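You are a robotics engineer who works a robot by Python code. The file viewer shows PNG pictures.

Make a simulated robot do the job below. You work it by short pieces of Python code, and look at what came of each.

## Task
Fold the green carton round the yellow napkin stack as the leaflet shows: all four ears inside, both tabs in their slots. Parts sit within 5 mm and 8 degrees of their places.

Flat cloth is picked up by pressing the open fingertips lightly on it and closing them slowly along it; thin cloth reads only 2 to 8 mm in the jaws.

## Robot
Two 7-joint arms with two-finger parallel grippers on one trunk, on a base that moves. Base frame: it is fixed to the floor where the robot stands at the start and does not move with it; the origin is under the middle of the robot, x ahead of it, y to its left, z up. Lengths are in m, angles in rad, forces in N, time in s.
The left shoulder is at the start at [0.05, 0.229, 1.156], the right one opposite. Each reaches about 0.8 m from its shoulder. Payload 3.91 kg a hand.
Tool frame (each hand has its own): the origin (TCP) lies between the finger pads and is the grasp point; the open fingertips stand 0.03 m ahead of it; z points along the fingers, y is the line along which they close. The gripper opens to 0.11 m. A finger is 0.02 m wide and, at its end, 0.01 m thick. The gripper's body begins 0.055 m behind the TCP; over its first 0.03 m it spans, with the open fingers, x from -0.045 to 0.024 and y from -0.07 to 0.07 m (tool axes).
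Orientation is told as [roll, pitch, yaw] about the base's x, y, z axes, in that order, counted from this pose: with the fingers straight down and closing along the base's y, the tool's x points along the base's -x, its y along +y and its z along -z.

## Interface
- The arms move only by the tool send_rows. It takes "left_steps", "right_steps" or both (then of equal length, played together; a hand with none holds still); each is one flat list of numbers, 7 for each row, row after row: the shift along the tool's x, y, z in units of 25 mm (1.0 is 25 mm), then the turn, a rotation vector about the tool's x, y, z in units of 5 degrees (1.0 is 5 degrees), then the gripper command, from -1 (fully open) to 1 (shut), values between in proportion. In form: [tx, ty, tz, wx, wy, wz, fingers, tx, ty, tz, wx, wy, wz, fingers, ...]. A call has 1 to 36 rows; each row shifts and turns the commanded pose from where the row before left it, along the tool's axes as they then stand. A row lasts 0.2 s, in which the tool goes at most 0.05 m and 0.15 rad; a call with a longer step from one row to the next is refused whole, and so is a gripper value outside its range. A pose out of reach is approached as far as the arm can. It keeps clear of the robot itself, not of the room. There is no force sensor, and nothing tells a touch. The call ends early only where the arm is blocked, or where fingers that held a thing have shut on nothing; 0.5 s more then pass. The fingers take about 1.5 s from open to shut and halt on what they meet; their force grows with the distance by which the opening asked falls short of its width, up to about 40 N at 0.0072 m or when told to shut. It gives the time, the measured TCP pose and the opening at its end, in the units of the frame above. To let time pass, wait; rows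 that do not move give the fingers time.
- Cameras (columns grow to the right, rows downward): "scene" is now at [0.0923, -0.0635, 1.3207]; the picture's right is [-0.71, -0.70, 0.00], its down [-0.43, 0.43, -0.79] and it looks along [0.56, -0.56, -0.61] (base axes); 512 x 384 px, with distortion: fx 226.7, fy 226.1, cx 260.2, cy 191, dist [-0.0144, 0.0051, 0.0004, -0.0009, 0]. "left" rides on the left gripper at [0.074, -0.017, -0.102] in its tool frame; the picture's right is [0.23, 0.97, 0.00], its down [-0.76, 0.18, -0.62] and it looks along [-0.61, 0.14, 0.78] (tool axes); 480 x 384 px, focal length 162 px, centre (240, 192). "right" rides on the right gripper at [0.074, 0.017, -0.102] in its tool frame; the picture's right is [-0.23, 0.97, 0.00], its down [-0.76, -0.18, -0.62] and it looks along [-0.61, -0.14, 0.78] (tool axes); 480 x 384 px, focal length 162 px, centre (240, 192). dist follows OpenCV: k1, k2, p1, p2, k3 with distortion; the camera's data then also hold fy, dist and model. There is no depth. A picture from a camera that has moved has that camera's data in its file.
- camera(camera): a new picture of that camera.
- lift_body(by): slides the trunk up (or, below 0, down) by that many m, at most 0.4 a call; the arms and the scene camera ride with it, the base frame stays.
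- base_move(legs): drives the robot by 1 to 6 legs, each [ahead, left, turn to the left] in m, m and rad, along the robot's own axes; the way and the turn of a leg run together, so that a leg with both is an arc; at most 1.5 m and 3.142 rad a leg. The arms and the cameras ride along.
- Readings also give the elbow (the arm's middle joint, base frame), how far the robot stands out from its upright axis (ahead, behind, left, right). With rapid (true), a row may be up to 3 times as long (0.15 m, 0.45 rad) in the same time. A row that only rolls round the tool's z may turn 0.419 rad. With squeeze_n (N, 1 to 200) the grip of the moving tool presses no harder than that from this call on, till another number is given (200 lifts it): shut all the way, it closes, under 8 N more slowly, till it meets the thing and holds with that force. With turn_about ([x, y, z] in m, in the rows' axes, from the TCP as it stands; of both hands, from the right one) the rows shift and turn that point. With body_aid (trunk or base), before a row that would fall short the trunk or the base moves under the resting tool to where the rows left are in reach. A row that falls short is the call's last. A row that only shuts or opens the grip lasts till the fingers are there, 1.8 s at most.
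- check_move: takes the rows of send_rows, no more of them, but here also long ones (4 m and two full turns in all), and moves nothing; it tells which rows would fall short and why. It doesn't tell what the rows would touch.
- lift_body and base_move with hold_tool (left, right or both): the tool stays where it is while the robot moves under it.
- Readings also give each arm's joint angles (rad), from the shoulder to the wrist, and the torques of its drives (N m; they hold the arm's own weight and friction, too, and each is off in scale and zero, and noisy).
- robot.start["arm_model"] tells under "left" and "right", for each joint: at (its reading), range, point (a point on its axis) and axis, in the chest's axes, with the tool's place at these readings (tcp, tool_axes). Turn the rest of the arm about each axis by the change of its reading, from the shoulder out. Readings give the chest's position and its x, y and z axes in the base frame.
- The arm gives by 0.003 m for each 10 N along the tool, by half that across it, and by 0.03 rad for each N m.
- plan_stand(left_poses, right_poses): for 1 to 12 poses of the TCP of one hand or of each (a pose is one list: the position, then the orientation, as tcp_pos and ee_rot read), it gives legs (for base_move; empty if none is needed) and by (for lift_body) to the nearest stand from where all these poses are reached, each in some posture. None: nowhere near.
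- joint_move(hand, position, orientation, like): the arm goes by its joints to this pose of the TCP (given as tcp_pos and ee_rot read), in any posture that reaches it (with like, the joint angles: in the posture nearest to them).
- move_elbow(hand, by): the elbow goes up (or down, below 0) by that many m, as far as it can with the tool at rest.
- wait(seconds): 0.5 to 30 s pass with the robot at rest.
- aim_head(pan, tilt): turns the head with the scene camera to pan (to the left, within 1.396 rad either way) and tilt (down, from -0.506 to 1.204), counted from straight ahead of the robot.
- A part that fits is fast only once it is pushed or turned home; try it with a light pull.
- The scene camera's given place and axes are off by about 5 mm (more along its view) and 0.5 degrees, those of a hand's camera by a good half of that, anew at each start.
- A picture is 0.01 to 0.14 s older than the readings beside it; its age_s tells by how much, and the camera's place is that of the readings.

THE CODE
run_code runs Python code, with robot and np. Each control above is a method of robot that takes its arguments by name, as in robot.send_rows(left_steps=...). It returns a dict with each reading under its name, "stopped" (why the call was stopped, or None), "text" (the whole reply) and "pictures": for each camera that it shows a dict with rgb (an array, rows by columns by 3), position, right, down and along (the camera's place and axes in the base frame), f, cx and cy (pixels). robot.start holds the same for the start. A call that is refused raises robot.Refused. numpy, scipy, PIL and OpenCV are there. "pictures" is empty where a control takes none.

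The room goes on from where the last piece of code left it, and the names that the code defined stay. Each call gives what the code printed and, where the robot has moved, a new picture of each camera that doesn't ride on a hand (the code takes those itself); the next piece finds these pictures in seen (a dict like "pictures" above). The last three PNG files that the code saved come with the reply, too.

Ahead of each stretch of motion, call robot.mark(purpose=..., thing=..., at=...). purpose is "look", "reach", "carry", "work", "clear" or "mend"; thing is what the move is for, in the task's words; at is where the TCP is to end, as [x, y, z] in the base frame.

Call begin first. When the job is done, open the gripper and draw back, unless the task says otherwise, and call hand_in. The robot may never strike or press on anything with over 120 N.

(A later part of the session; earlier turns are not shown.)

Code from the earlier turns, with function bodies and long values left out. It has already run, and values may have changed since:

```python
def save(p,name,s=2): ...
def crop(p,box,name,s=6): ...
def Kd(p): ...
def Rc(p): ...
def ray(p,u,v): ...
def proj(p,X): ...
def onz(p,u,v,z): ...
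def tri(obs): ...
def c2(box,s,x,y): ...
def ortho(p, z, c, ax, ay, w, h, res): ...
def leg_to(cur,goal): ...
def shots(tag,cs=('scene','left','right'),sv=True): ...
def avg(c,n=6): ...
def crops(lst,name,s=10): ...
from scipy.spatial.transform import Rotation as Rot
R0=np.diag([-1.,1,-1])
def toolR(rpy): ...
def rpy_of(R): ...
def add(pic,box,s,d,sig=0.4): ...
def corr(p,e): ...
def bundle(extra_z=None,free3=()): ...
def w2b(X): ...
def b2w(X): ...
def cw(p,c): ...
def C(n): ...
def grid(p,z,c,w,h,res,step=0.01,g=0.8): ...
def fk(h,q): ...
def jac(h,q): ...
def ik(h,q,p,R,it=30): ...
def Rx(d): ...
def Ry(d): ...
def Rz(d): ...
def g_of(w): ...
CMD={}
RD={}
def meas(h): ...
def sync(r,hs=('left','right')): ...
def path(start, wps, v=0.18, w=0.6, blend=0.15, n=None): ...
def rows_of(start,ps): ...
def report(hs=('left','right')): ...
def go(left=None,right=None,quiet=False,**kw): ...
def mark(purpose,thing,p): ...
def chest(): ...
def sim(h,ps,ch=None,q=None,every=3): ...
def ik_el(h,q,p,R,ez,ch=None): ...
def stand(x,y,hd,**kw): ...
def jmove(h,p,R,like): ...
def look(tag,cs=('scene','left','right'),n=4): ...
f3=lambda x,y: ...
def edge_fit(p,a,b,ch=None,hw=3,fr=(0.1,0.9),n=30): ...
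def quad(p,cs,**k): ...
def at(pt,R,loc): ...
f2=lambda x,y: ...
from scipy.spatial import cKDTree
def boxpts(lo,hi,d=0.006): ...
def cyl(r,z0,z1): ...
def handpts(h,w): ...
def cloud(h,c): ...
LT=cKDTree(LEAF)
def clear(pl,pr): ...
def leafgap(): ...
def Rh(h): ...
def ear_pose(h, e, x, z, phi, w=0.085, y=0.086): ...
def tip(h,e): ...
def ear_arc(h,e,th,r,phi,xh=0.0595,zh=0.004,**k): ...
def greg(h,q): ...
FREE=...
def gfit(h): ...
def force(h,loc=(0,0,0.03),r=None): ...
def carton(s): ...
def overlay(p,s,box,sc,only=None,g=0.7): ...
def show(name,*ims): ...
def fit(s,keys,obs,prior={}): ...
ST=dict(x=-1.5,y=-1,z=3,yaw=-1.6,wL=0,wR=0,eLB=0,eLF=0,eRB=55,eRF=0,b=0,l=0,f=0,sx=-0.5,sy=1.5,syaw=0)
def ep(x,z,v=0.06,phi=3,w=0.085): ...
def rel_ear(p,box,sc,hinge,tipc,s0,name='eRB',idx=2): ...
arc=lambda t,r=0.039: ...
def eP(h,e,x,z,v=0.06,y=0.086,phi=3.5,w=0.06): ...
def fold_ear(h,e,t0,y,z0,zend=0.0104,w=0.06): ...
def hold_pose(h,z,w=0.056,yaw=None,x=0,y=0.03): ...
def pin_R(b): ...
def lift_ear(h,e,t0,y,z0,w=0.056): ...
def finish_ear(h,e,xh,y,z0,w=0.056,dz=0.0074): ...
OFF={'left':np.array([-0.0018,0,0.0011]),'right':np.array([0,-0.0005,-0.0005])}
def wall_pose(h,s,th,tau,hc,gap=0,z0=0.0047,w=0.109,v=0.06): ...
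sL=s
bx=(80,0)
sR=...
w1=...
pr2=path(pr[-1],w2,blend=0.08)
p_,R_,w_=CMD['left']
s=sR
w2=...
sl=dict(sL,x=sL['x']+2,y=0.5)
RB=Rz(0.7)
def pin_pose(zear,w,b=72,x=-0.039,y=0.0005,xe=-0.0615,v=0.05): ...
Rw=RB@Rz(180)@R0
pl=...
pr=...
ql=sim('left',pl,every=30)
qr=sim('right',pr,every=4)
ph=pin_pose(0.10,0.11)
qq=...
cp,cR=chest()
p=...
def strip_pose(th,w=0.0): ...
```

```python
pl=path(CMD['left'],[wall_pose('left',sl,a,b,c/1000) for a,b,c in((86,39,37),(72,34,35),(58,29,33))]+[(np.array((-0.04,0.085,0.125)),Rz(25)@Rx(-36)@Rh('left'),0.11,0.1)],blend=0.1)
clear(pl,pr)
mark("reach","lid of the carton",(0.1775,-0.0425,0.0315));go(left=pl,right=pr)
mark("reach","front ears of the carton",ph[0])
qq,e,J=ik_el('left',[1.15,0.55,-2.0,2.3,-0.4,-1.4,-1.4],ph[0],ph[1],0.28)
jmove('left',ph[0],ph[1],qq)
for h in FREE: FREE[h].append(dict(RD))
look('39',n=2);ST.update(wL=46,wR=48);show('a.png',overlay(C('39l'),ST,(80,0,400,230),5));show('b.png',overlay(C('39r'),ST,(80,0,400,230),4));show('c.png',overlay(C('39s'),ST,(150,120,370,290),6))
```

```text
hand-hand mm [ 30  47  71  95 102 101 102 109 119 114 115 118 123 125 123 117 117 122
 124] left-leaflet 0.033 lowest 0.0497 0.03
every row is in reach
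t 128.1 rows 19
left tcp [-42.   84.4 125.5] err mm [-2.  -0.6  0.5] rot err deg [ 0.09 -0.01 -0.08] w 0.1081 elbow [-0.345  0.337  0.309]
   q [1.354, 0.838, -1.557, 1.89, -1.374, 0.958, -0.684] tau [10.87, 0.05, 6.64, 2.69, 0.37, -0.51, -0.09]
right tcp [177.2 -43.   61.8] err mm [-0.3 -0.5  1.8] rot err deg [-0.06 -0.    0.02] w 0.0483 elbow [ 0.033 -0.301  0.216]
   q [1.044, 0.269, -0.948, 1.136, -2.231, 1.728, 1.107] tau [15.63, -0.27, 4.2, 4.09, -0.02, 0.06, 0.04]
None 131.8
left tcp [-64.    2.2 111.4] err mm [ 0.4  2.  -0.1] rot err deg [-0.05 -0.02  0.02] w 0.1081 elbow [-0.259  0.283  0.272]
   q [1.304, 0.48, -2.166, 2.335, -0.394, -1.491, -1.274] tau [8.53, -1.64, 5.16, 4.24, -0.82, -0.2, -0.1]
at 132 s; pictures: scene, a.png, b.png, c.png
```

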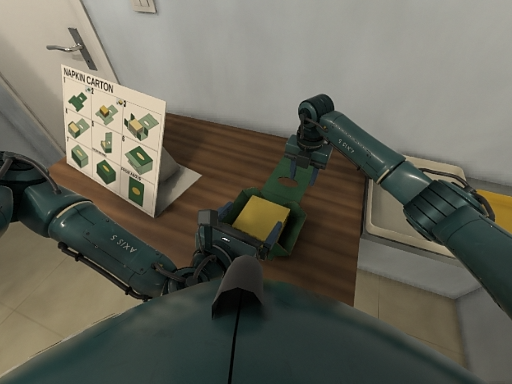

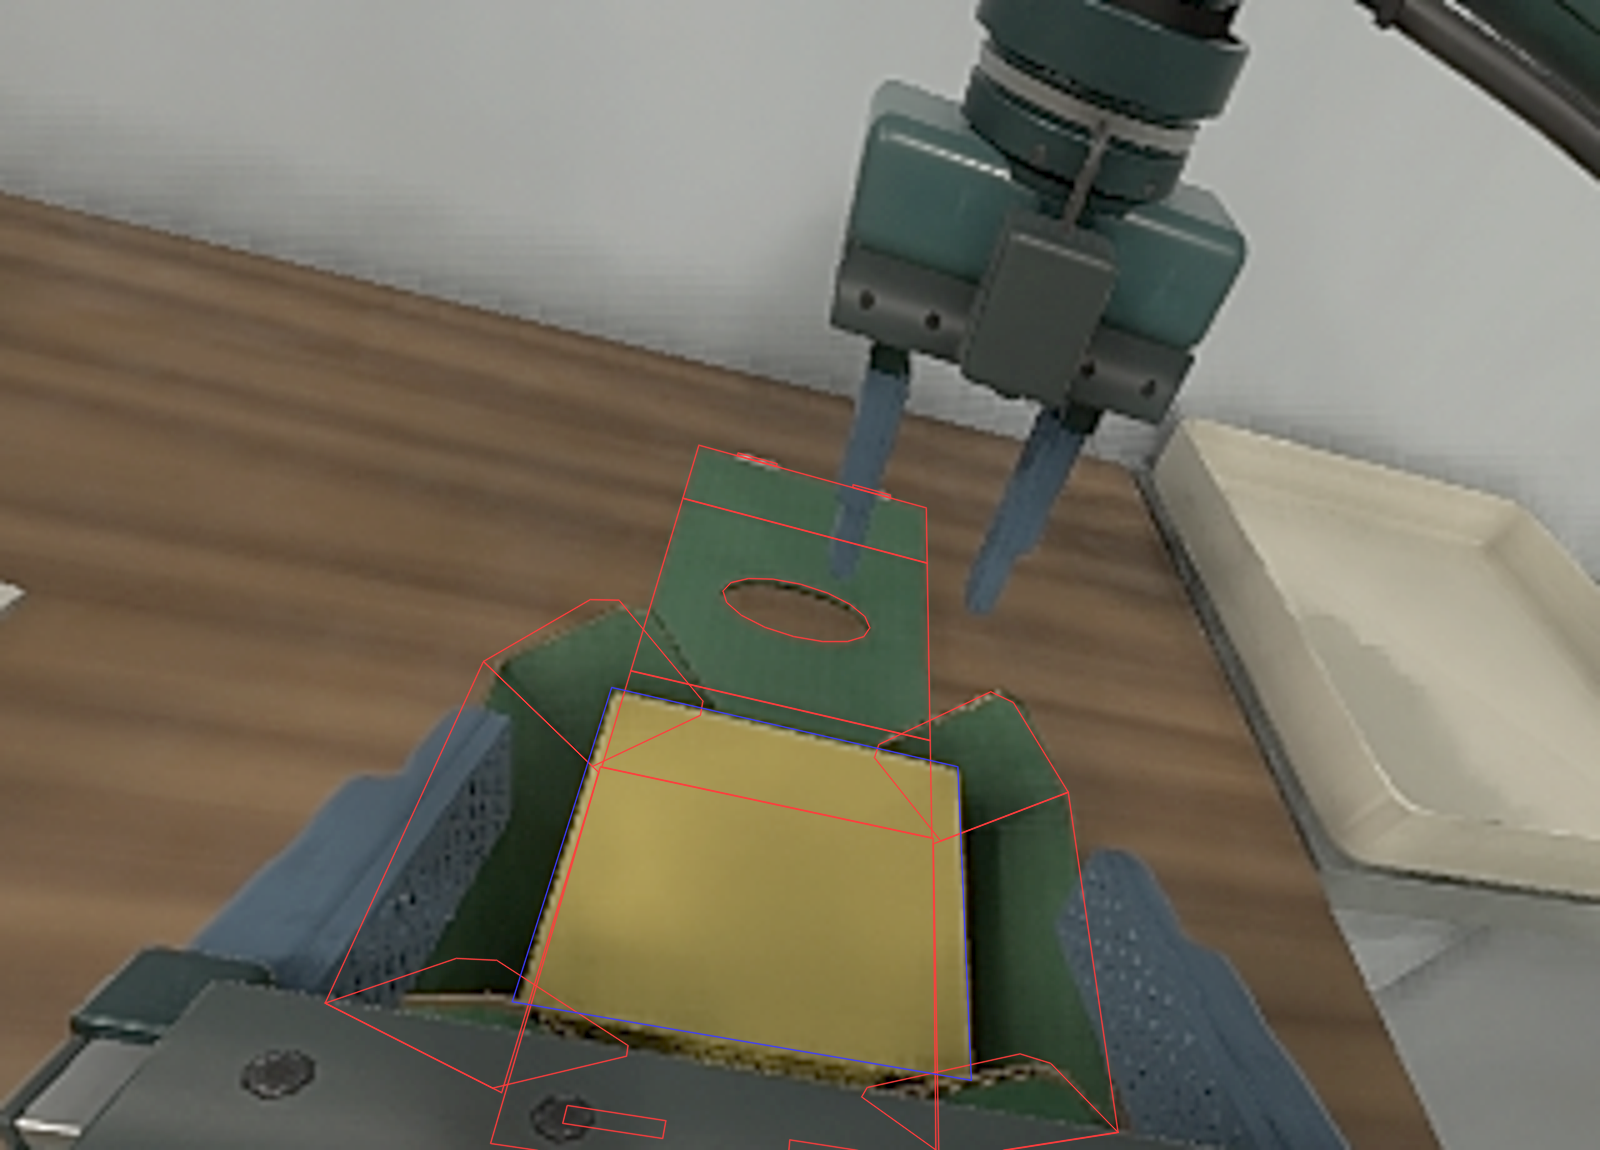

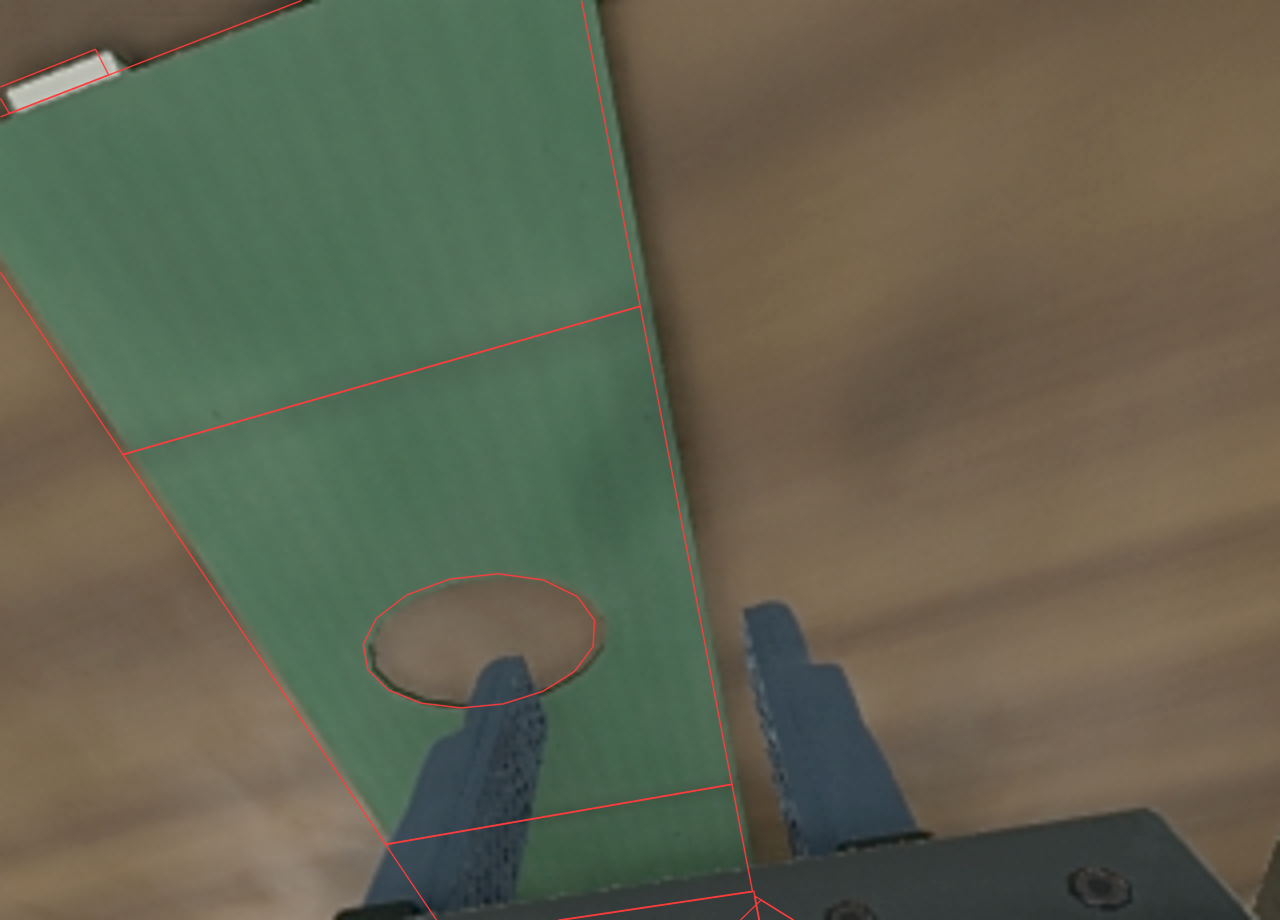

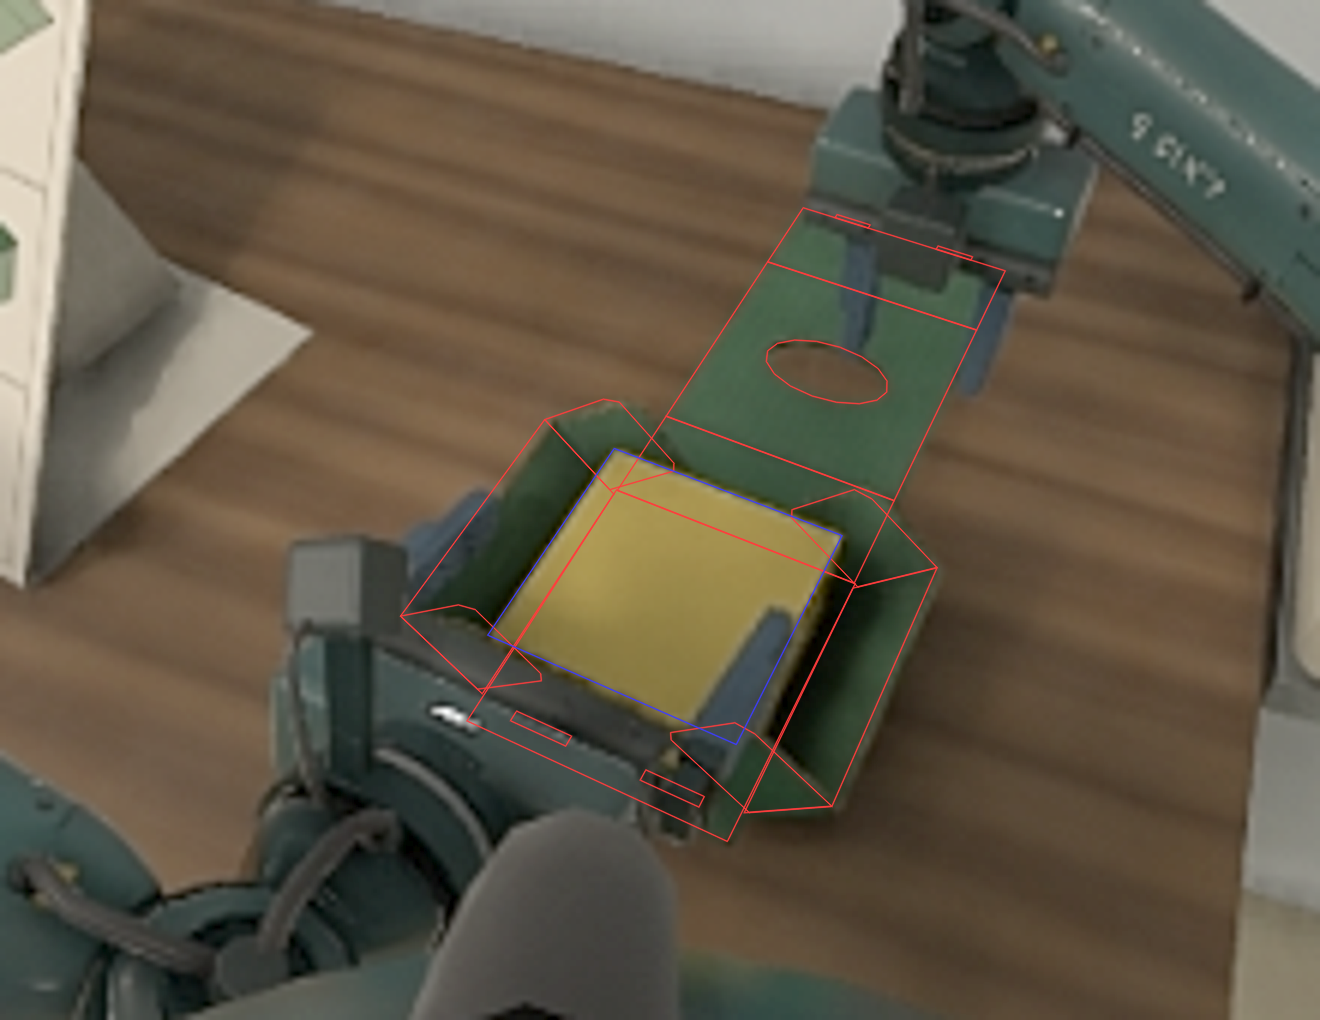

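```python
yp=-0.0035
mark("work","side walls of the carton",pin_pose(0.054,0.024)[0])
go(left=path(CMD['left'],[pin_pose(0.078,0.11,x=-0.04,y=yp,v=0.05),pin_pose(0.066,0.11,x=-0.04,y=yp,v=0.025)],blend=0.08));F=force('left',(-0.01,0,0.005));print(F)
look('40',('left',),1);show('a.png',overlay(C('40l'),None,(110,60,370,230),5))
if F[2]>3:
    ps=[pin_pose(z/1000,w/1000,x=x/1000,y=yp)[:3] for w,z,x in((103,65.5,-40),(95,65,-40),(87,64.2,-40),(79,63.3,-40),(71,62,-39.5),(63,60.5,-39),(55,58.7,-38.5),(47,56.7,-38),(39,54.5,-37.5),(31,52,-37),(25,50,-37),(25,48.5,-37))]
    go(left=ps,squeeze_n=12);print(force('left',(-0.01,0,0.02)))
    look('41',n=2);ST.update(wL=90,wR=90);show('b.png',overlay(C('41l'),ST,(110,60,370,230),5));show('c.png',overlay(C('41s'),ST,(150,120,370,290),6))
```

```text
t 133.5 rows 7
left tcp [-65.7  -4.8  83.5] err mm [-0.3 -1.   5.7] rot err deg [-1.07 -0.7  -0.04] w 0.1081 elbow [-0.26   0.272  0.252]
   q [1.227, 0.456, -2.197, 2.25, -0.483, -1.471, -1.225] tau [4.97, -0.07, 0.71, 2.68, 1.14, 0.32, -0.64]
[-0.4 -0.5 11.6]
t 137.5 rows 12
left tcp [-60.5  -2.   70.2] err mm [ 1.9  1.8 10.9] rot err deg [-0.31 -1.4   0.13] w 0.0355 elbow [-0.26   0.27   0.246]
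   q [1.211, 0.44, -2.217, 2.199, -0.515, -1.468, -1.204] tau [-0.73, -1.16, -3.47, 1.89, 3.52, 2.47, -0.13]
[-2.   5.  26.3]
at 138 s; pictures: scene, a.png, b.png, c.png
```

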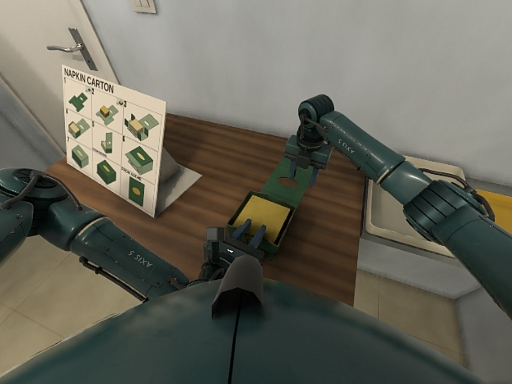

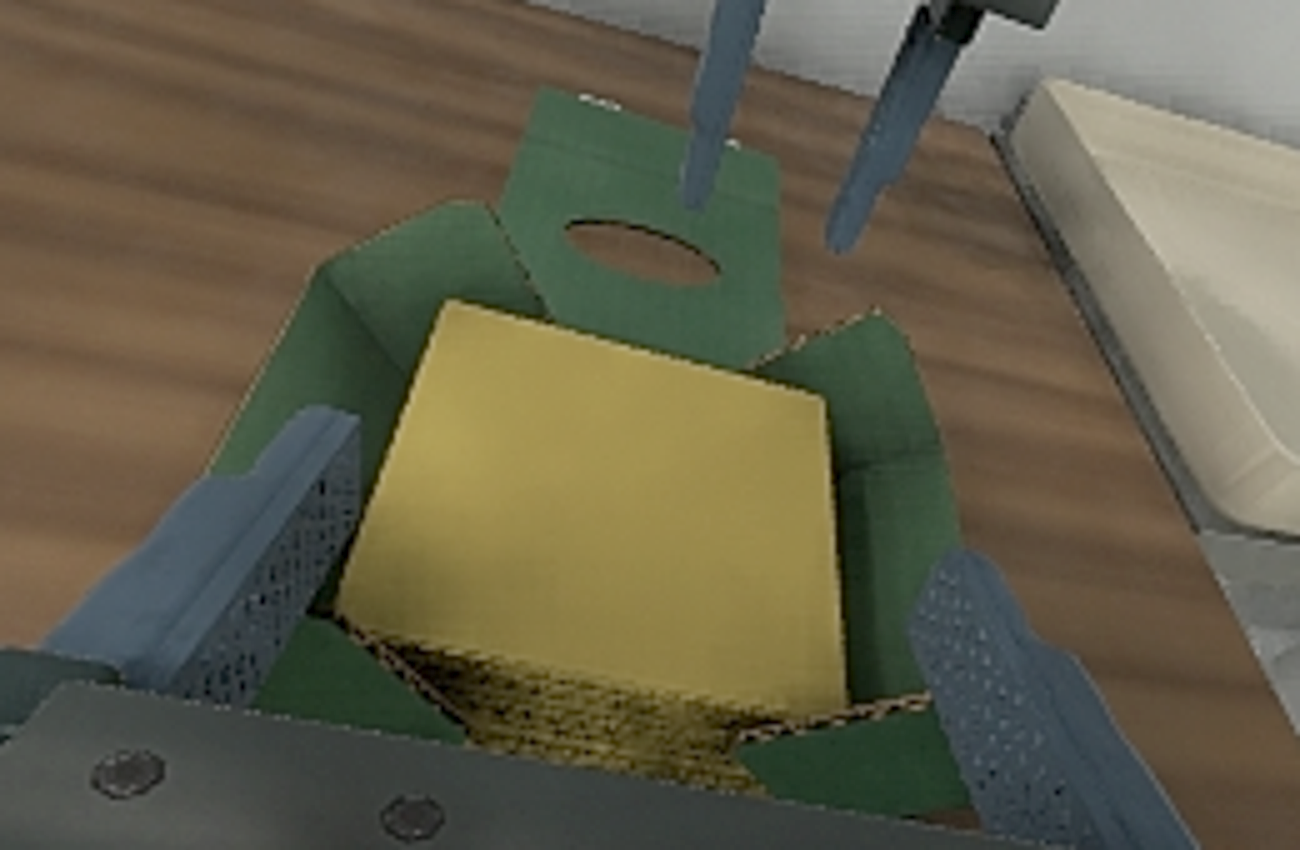

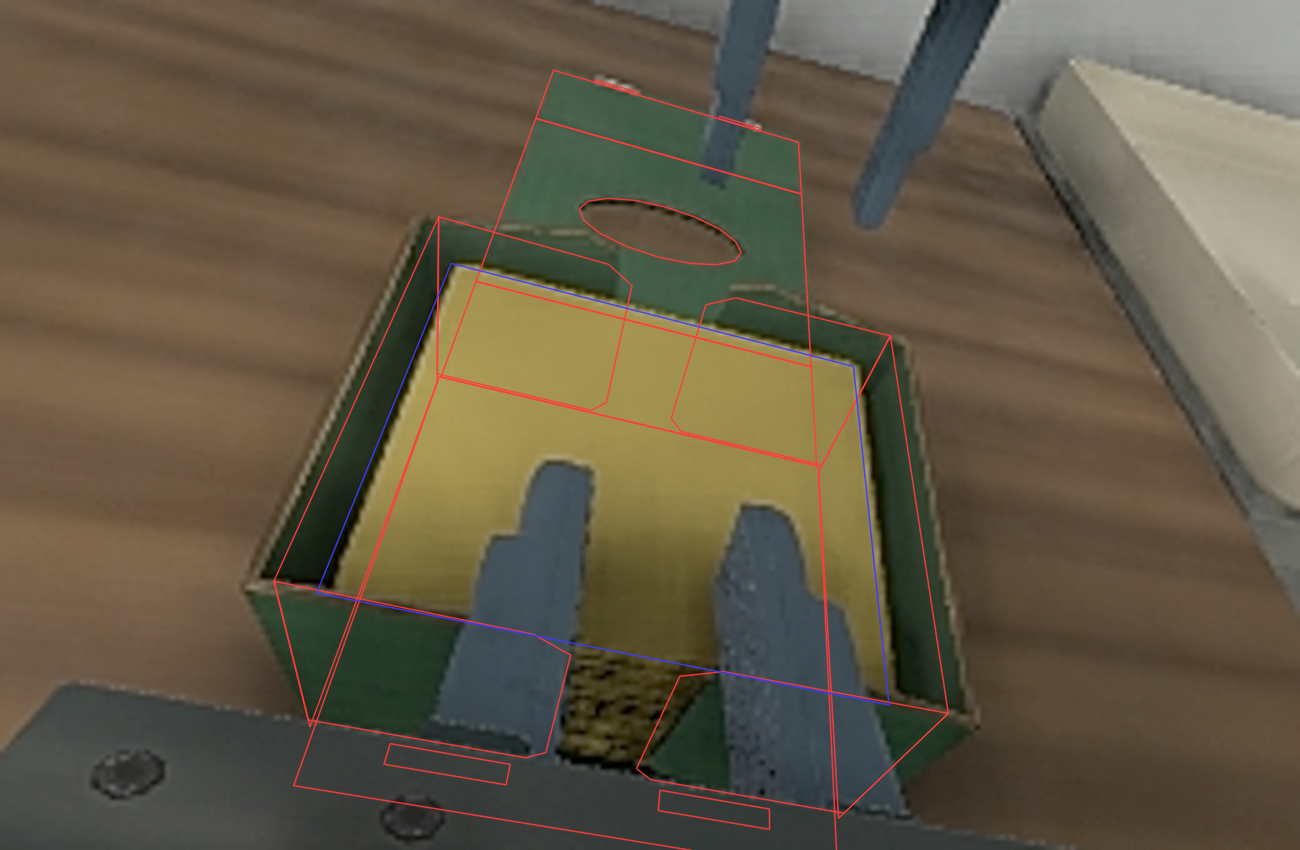

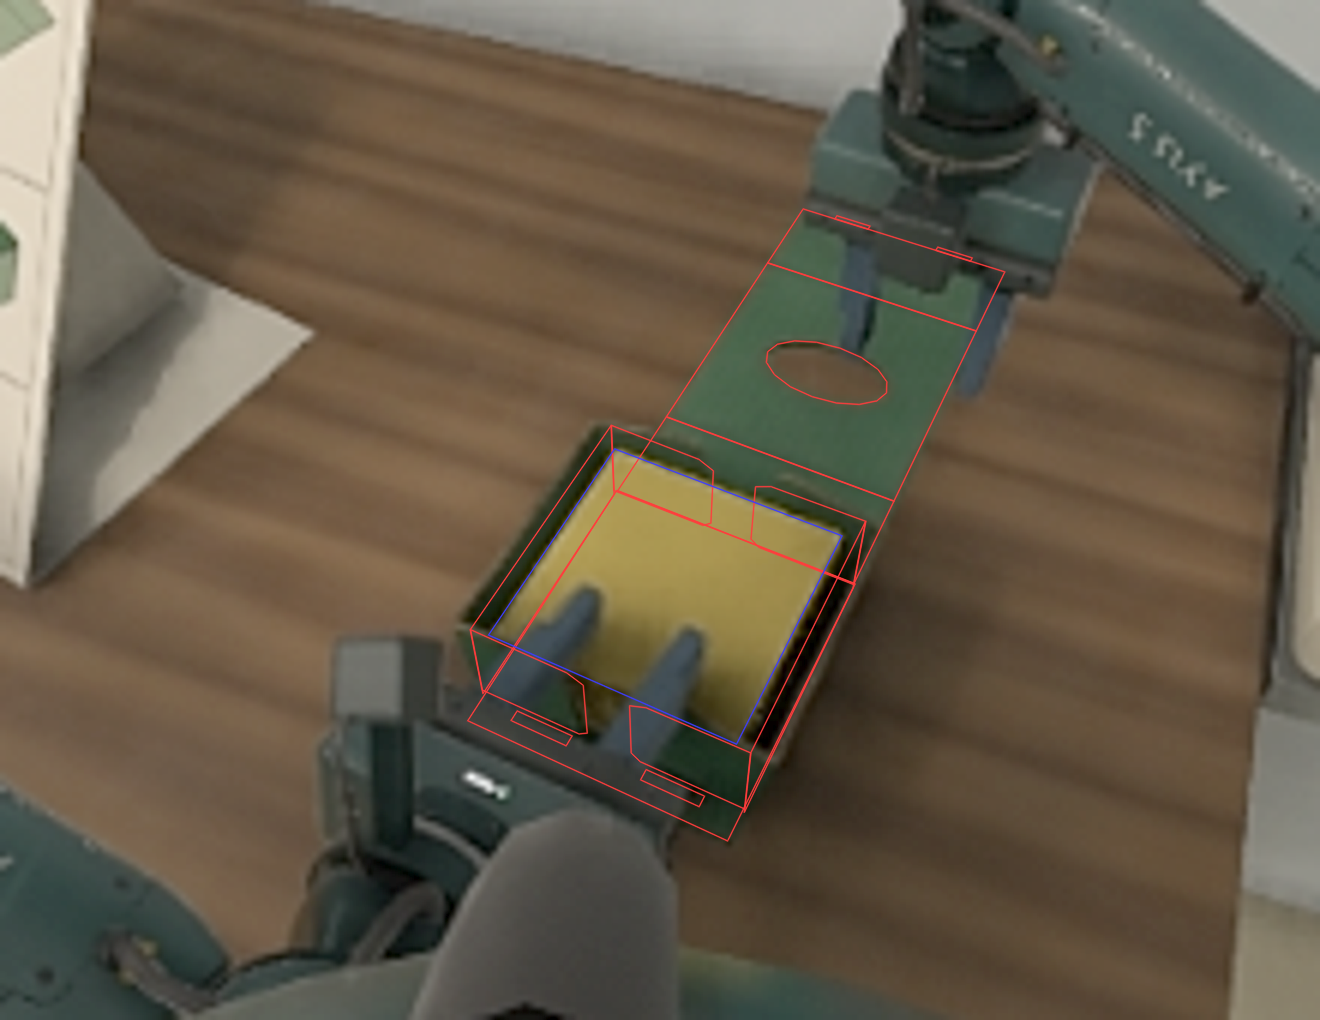

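```python
go(left=[pin_pose(0.0505,0.024,x=-0.037,y=-0.0025)[:3],pin_pose(0.0505,0.022,x=-0.037,y=-0.002)[:3],pin_pose(0.0495,0.022,x=-0.037,y=-0.002)[:3]],squeeze_n=25);print(force('left',(-0.01,0,0.02)))
p,R=meas('left');print(p+R@(-0.01,0,0.03))
mark("reach","lid of the carton",(0.1775,-0.0435,0.0315))
go(right=path(CMD['right'],[(np.array((0.1775,-0.0432,0.038)),Rw,0.048,0.04),(np.array((0.1775,-0.0432,0.0305)),Rw,0.048,0.015)],blend=0.08));print(force('right'),force('right',(0,0.029,0.03)),force('right',(0,-0.029,0.03)))
look('42',n=2);show('b.png',overlay(C('42l'),ST,(110,60,370,230),5));show('a.png',overlay(C('42r'),None,(140,90,320,220),7),grid(C('42r'),0.004,(0.178,-0.025),0.13,0.1,0.00025))
```

```text
t 138.6 rows 3
left tcp [-61.4  -3.9  65.8] err mm [ 1.1 -1.6  5.5] rot err deg [-0.12 -1.17 -0.13] w 0.0218 elbow [-0.261  0.268  0.245]
   q [1.208, 0.44, -2.22, 2.194, -0.517, -1.464, -1.204] tau [3.37, -0.07, 0.04, 3.29, 1.67, 0.97, -0.07]
[ 0.4  1.5 14. ]
[-0.0356 -0.0037  0.0475]
t 140.2 rows 7
right tcp [177.4 -41.5  32. ] err mm [-0.1  1.7  1.5] rot err deg [-0.06 -0.    0.02] w 0.0483 elbow [ 0.028 -0.303  0.207]
   q [1.011, 0.26, -0.97, 1.091, -2.248, 1.66, 1.087] tau [14.02, 0.06, 3.77, 4.21, 0.01, -0.02, 0.05]
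[ 0.  -0.3  2.2] [ 0.1 -0.   2.2] [-0.  -0.5  2.2]
at 140 s; pictures: scene, b.png, a.png
```

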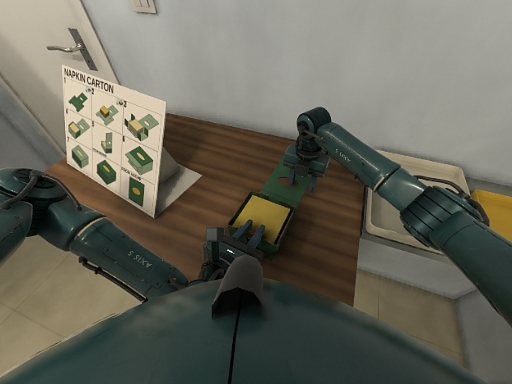

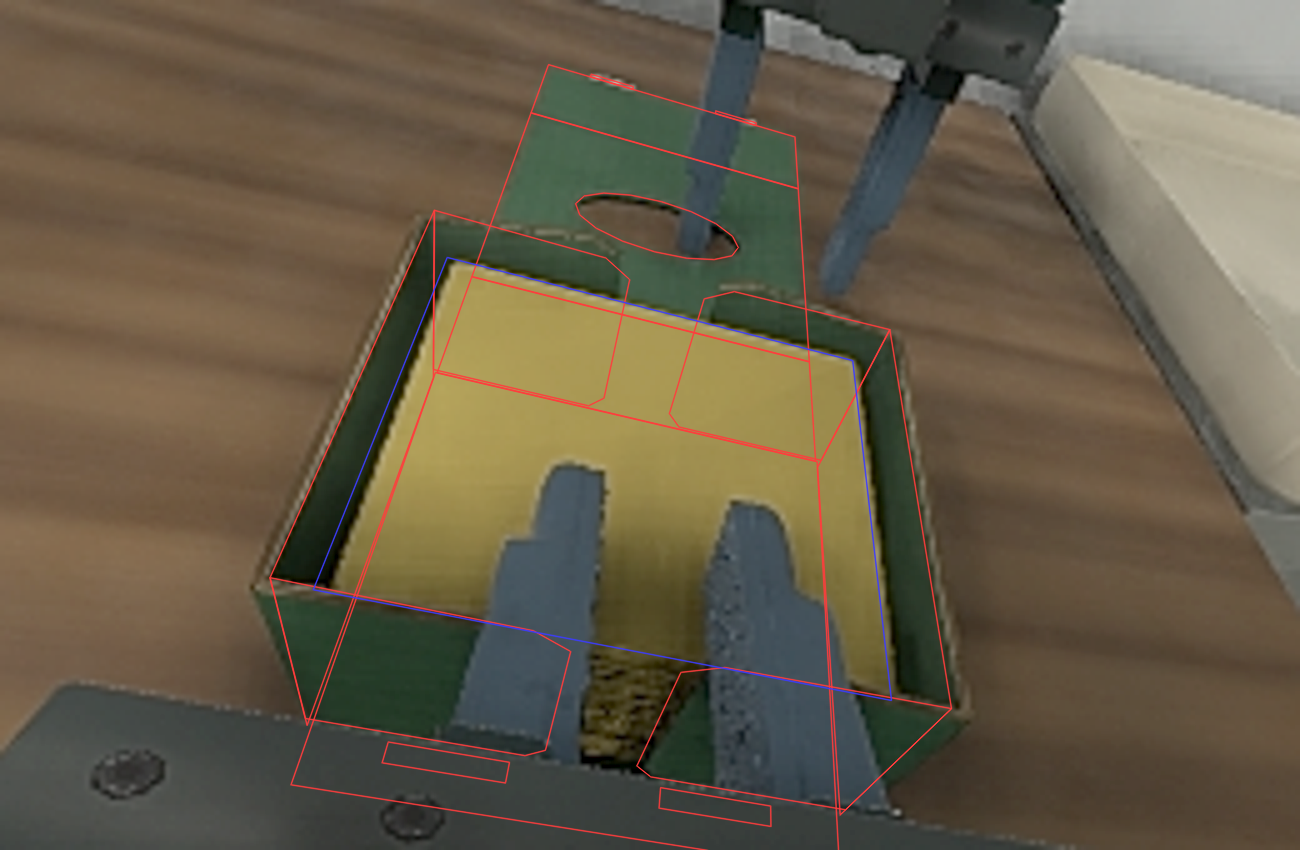

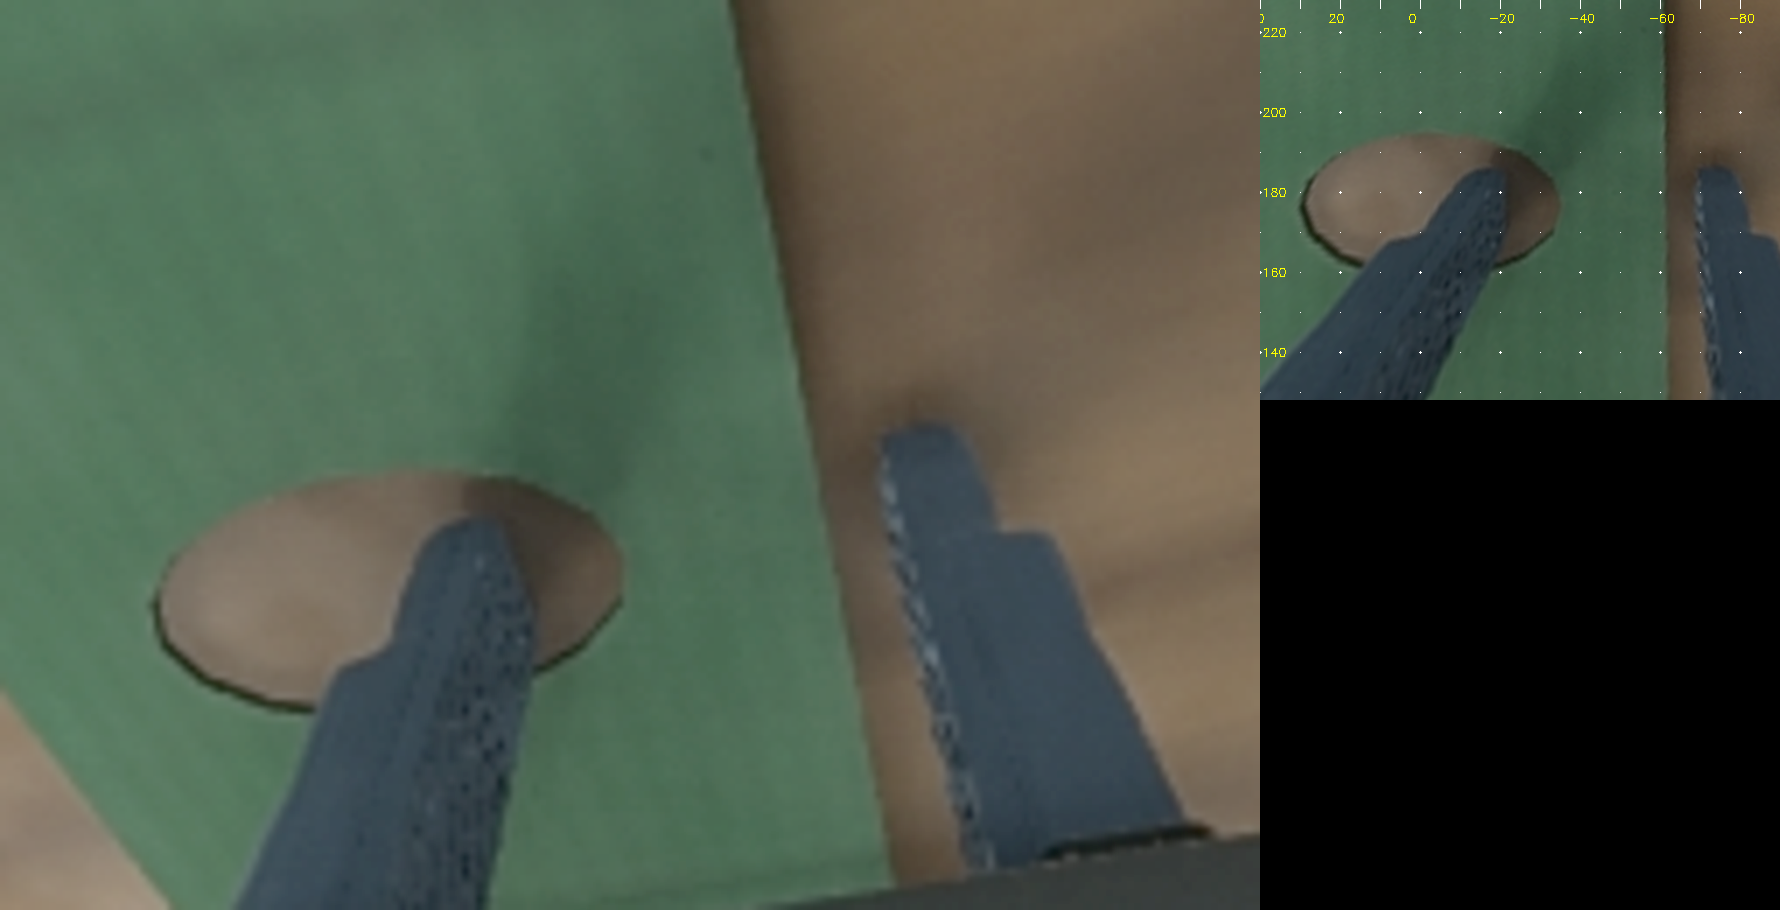

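```python
def pin2(b,x=-0.037,z=0.0415,y=-0.0025,w=0.022,v=0.05):
    R=RB@pin_R(b);return (at((x,y,z),R,(-0.01,0,0.03)),R,w,v)
mark("work","back wall of the carton",strip_pose(45)[0])
p,R,w=CMD['right']
go(right=[(p,R,0.0)],squeeze_n=9);print(force('right'))
def strip_pose(th,w=0.0):
    o=np.array([0.062,-0.001,0.0028]);Q=RB@Ry(-th)@RB.T;return (o+Q@(p-o),Q@Rw,w)
assert 0.025<RD['right_width']<0.038
ps=[strip_pose(t) for t in(1.5,4.5,9,14,19)]
go(right=ps,left=[pin2(b)[:3] for b in(73,74,75,76,77)]);print(force('right'),force('left',(-0.01,0,0.02)))
look('43',n=1);show('b.png',overlay(C('43l'),dict(ST,b=19),(110,20,370,230),5));show('a.png',overlay(C('43r'),None,(140,90,320,220),7))
```

```text
t 141.8 rows 1
right tcp [177.4 -41.4  32. ] err mm [-0.1  1.8  1.5] rot err deg [ 0.06 -0.06 -0.16] w 0.0323 elbow [ 0.028 -0.303  0.207]
   q [1.012, 0.258, -0.97, 1.087, -2.248, 1.66, 1.089] tau [14.85, -0.22, 4.1, 3.91, -0.1, -0.06, -0.12]
[-0.5 -0.3  1.3]
t 143.4 rows 5
left tcp [-61.3  -3.   64.7] err mm [ 2.7 -0.2  6.7] rot err deg [-0.1  -1.1   0.14] w 0.0208 elbow [-0.275  0.269  0.226]
   q [1.126, 0.461, -2.196, 2.157, -0.66, -1.471, -1.216] tau [2.11, -1.52, -0.53, 2.97, 2.07, 1.38, -0.19]
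right tcp [164.2 -42.4  68. ] err mm [2.  0.9 1.6] rot err deg [ 0.11 -0.19 -0.12] w 0.0308 elbow [ 0.031 -0.335  0.203]
   q [0.983, 0.356, -1.065, 1.473, -2.482, 1.679, 1.328] tau [13.71, -0.84, 4.76, 4.39, 0.27, 0.11, -0.28]
[ 2.8  0.1 -0.5] [-0.7  3.  16.5]
at 143 s; pictures: scene, b.png, a.png
```

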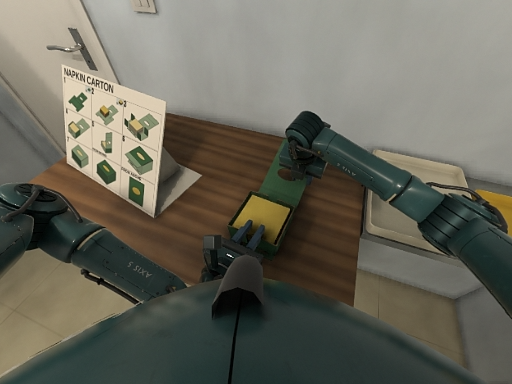

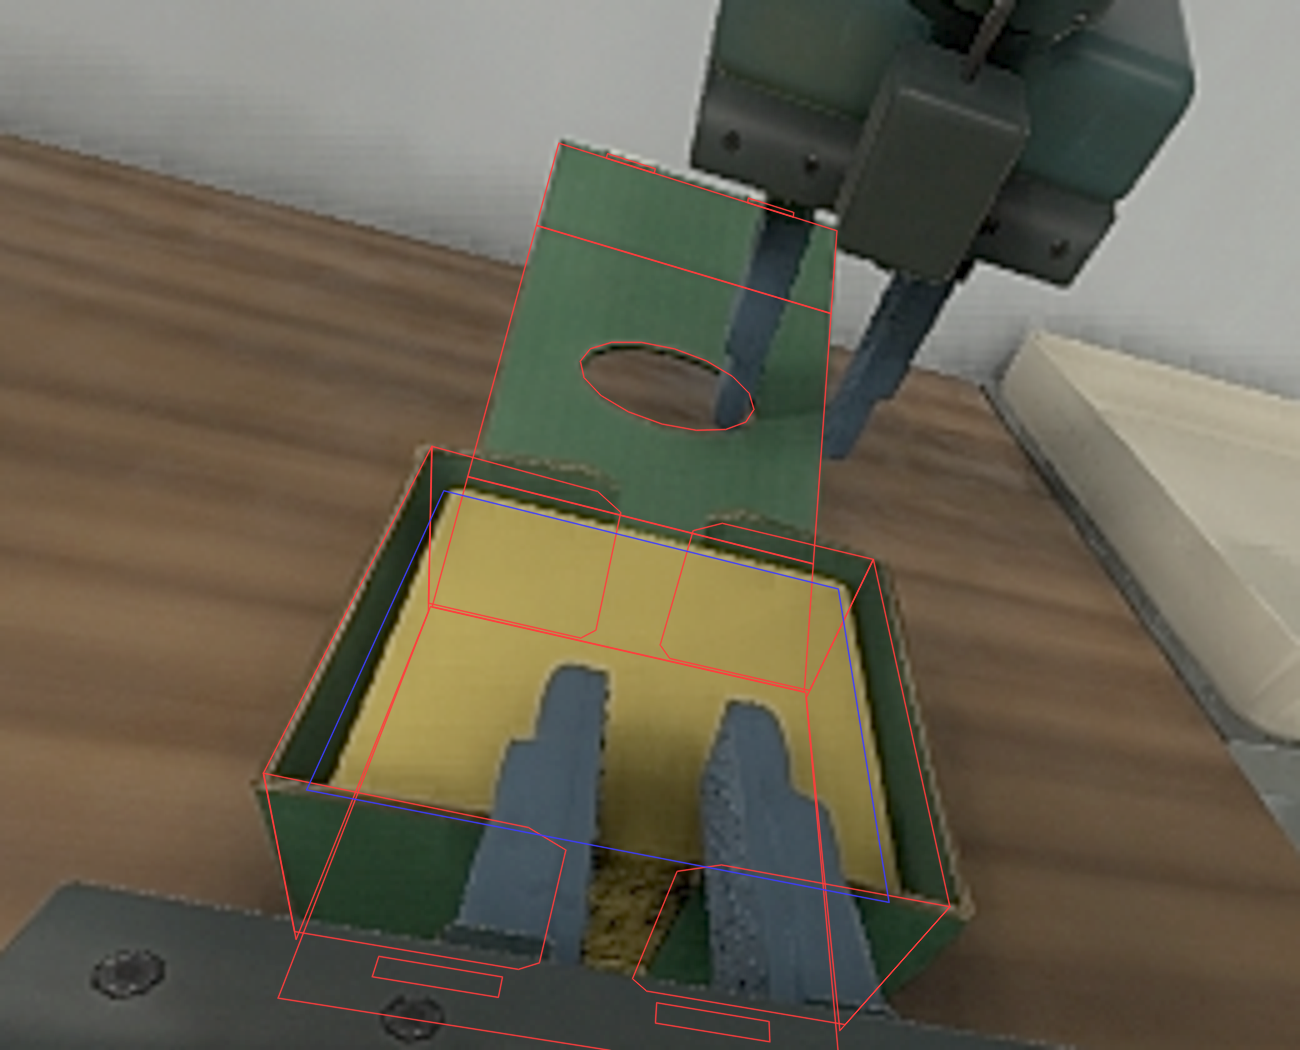

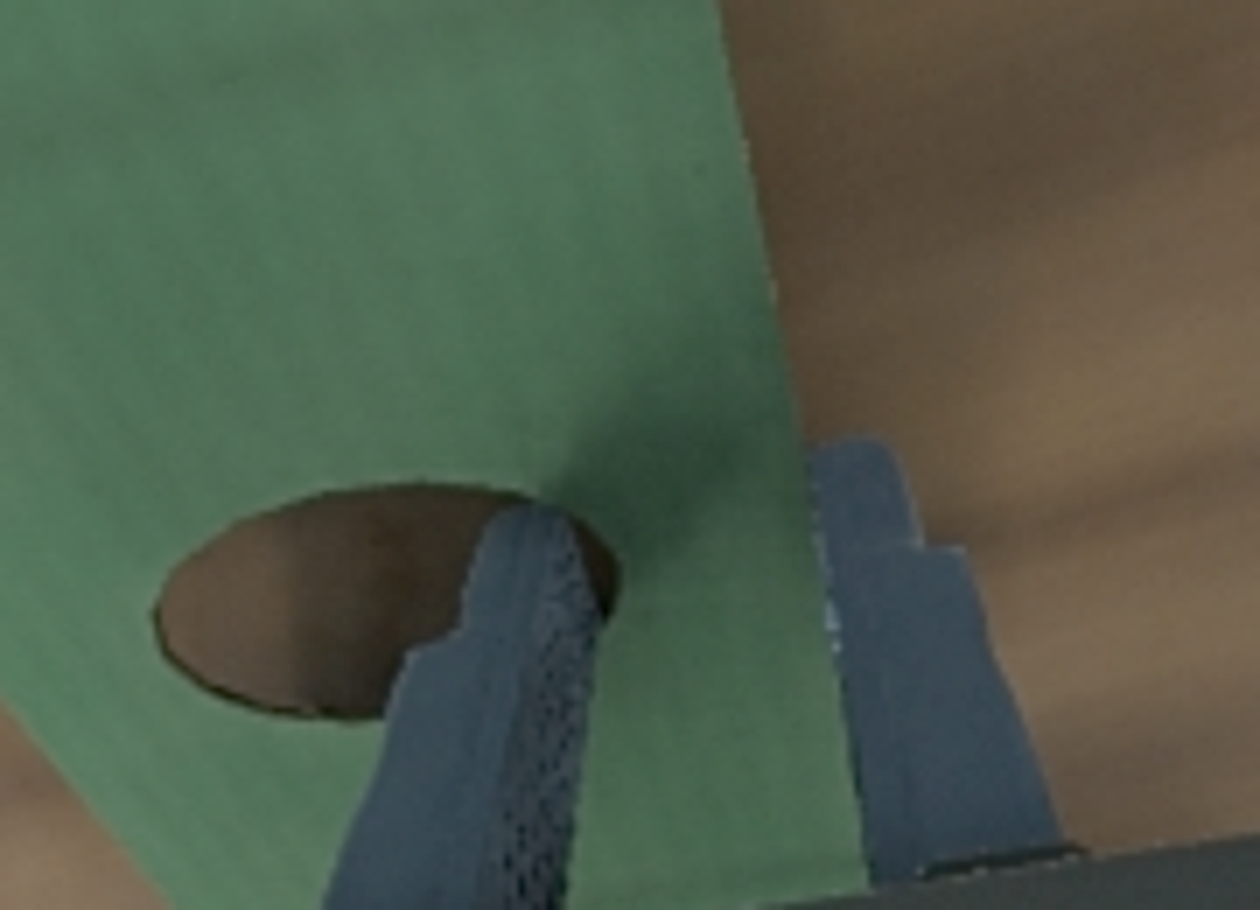

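```python
pp=np.array((0.1785,-0.0432,0.0305))
def strip_pose(th,w=0.0):
    o=np.array([0.062,-0.001,0.0028]);Q=RB@Ry(-th)@RB.T;return (o+Q@(pp-o),Q@Rw,w)
ps=[strip_pose(t) for t in(23,29,35,41,47,50)]
clear([CMD['left']],ps)
CO=np.array([0,-0.001,0.004])
def lid_pose(b,l,r,y,tau,rho=0,gap=0,w=0.10,v=0.1,co=None):
    co=CO if co is None else co
    R=Ry(rho)@Rx(tau)@Rh('right');H=np.array([0.062,0,0])+Ry(-b)@[0.052,0,0];t=Ry(-b-l)@[1.,0,0];n=Ry(-b-l)@[0,0,-1.]
    p=at(H+t*r+[0,y,0],R,(-0.01,-w/2-0.01,0.03));X=cloud('right',(p,R,w))-H
    m=(X[:,1]>-0.0595)&(X@t>0)&(X@t<0.18)&(X@n<0.05)&(np.linalg.norm(X-t*r-[0,y,0],axis=1)<0.06)
    d=(X[m]@n).min() if m.any() else -0.02
    return (co+RB@(p+n*(0.002+gap-d)),RB@R,w,v)
pin_=lid_pose(20,0,0.098,-0.05,58,gap=0.008)
p50=ps[-1]
tr=path((p50[0],p50[1],0.046),[(p50[0]+[0.005,-0.03,0.005],Rot.from_rotvec(0.2*Rot.from_matrix(pin_[1]@p50[1].T).as_rotvec()).as_matrix()@p50[1],0.055),(np.array([0.22,-0.115,0.08]),Rot.from_rotvec(0.75*Rot.from_matrix(pin_[1]@p50[1].T).as_rotvec()).as_matrix()@p50[1],0.09),(pin_[0]+[0,-0.035,0.002],pin_[1],0.1)],w=0.68,blend=0.1)
up=path(tr[-1],[pin_]+[lid_pose(*a) for a in((35,8,.099,-.05,58),(50,18,.101,-.05,58),(65,28,.104,-.042,58),(80,40,.106,-.032,57),(90,52,.106,-.032,56),(91,63,.106,-.032,55,3),(91,73,.106,-.032,54,6))],blend=0.1)
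clear([CMD['left']],ps+tr);clear([CMD['left']],up)
sim('right',ps+tr+up,every=4);
def cartpts(s):
    out=[]
    for n,X in carton(s).items():
        if n in('back','lid','front','wL','wR'):
            a,b=np.meshgrid(np.linspace(0,1,30),np.linspace(0,1,30));out.append(X[0]+a.reshape(-1,1)*(X[1]-X[0])+b.reshape(-1,1)*(X[3]-X[0]))
    return np.vstack(out)
T=cKDTree(cartpts(dict(ST,b=21)));print([int(1000*T.query(cloud('right',c))[0].min()) for c in tr])
```

```text
hand-hand mm [135 125 115  99  72  59] left-leaflet 0.212 lowest 0.0265 0.0421
every row is in reach
hand-hand mm [135 125 115  99  72  59  61  77  84  91 104 122 143 166 191 208 223 237
 250 252] left-leaflet 0.212 lowest 0.0265 0.0227
every row is in reach
hand-hand mm [251 248 243 237 233 228 219 208 199 188 175 162 150 135 119 105  89  74
  58  41  28  25] left-leaflet 0.212 lowest 0.0265 0.0217
every row is in reach
0 [ 0.158 -0.043  0.074] q [ 0.98  0.37 -1.09  1.54 -2.54  1.69  1.37] e 0.0000 elb [ 0.03  -0.336  0.203] wr [ 0.084 -0.044  0.248]
4 [ 0.121 -0.044  0.107] q [ 1.05  0.4  -1.37  1.82 -2.86  1.81  1.66] e 0.0000 elb [ 0.038 -0.34   0.216] wr [-0.018 -0.046  0.236]
8 [ 0.121 -0.069  0.113] q [ 1.15  0.62 -1.54  2.03 -2.86  1.56  1.64] e 0.0005 elb [ 0.052 -0.401  0.253] wr [-0.021 -0.11   0.232]
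9 [ 0.13  -0.077  0.111] q [ 1.19  0.72 -1.59  2.06 -2.86  1.38  1.58] e 0.0020 elb [ 0.052 -0.43   0.267] wr [-0.007 -0.138  0.229]
10 [ 0.145 -0.084  0.106] q [ 1.21  0.81 -1.62  2.05 -2.86  1.17  1.5 ] e 0.0031 elb [ 0.048 -0.457  0.277] wr [ 0.016 -0.163  0.222]
12 [ 0.175 -0.096  0.096] q [ 1.24  0.95 -1.68  1.95 -2.81  0.72  1.27] e 0.0000 elb [ 0.037 -0.495  0.294] wr [ 0.07  -0.209  0.207]
16 [ 0.239 -0.111  0.069] q [ 1.72  0.74 -2.49  1.43 -2.32 -0.34  0.85] e 0.0000 elb [ 0.065 -0.435  0.38 ] wr [ 0.202 -0.266  0.173]
20 [ 0.276 -0.099  0.047] q [ 1.55  0.52 -2.56  0.9  -2.52 -0.83  1.05] e 0.0000 elb [ 0.073 -0.369  0.338] wr [ 0.278 -0.26   0.148]
24 [ 0.262 -0.068  0.086] q [ 1.68  0.52 -2.57  1.06 -2.54 -0.72  1.1 ] e 0.0000 elb [ 0.073 -0.368  0.374] wr [ 0.264 -0.229  0.187]
28 [ 0.215 -0.068  0.148] q [ 1.92  0.64 -2.57  1.44 -2.62 -0.54  1.15] e 0.0000 elb [ 0.062 -0.411  0.431] wr [ 0.217 -0.23   0.249]
32 [ 0.144 -0.061  0.178] q [ 2.06  0.73 -2.55  1.78 -2.61 -0.31  1.14] e 0.0000 elb [ 0.047 -0.442  0.459] wr [ 0.146 -0.222  0.279]
36 [ 0.068 -0.052  0.165] q [ 1.98  0.81 -2.4   2.03 -2.6  -0.02  1.06] e 0.0000 elb [ 0.048 -0.46   0.436] wr [ 0.07  -0.211  0.269]
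40 [ 0.024 -0.051  0.11 ] q [ 1.74  0.82 -2.28  2.07 -2.64  0.09  1.04] e 0.0000 elb [ 0.059 -0.456  0.384] wr [ 0.036 -0.205  0.22 ]
41 [ 0.023 -0.051  0.106] q [ 1.73  0.81 -2.28  2.07 -2.64  0.09  1.04] e 0.0000 elb [ 0.059 -0.455  0.383] wr [ 0.036 -0.205  0.217]
[49, 51, 54, 51, 43, 35, 28, 21, 18, 17, 12, 13, 23, 25]
at 143 s; pictures: scene
```

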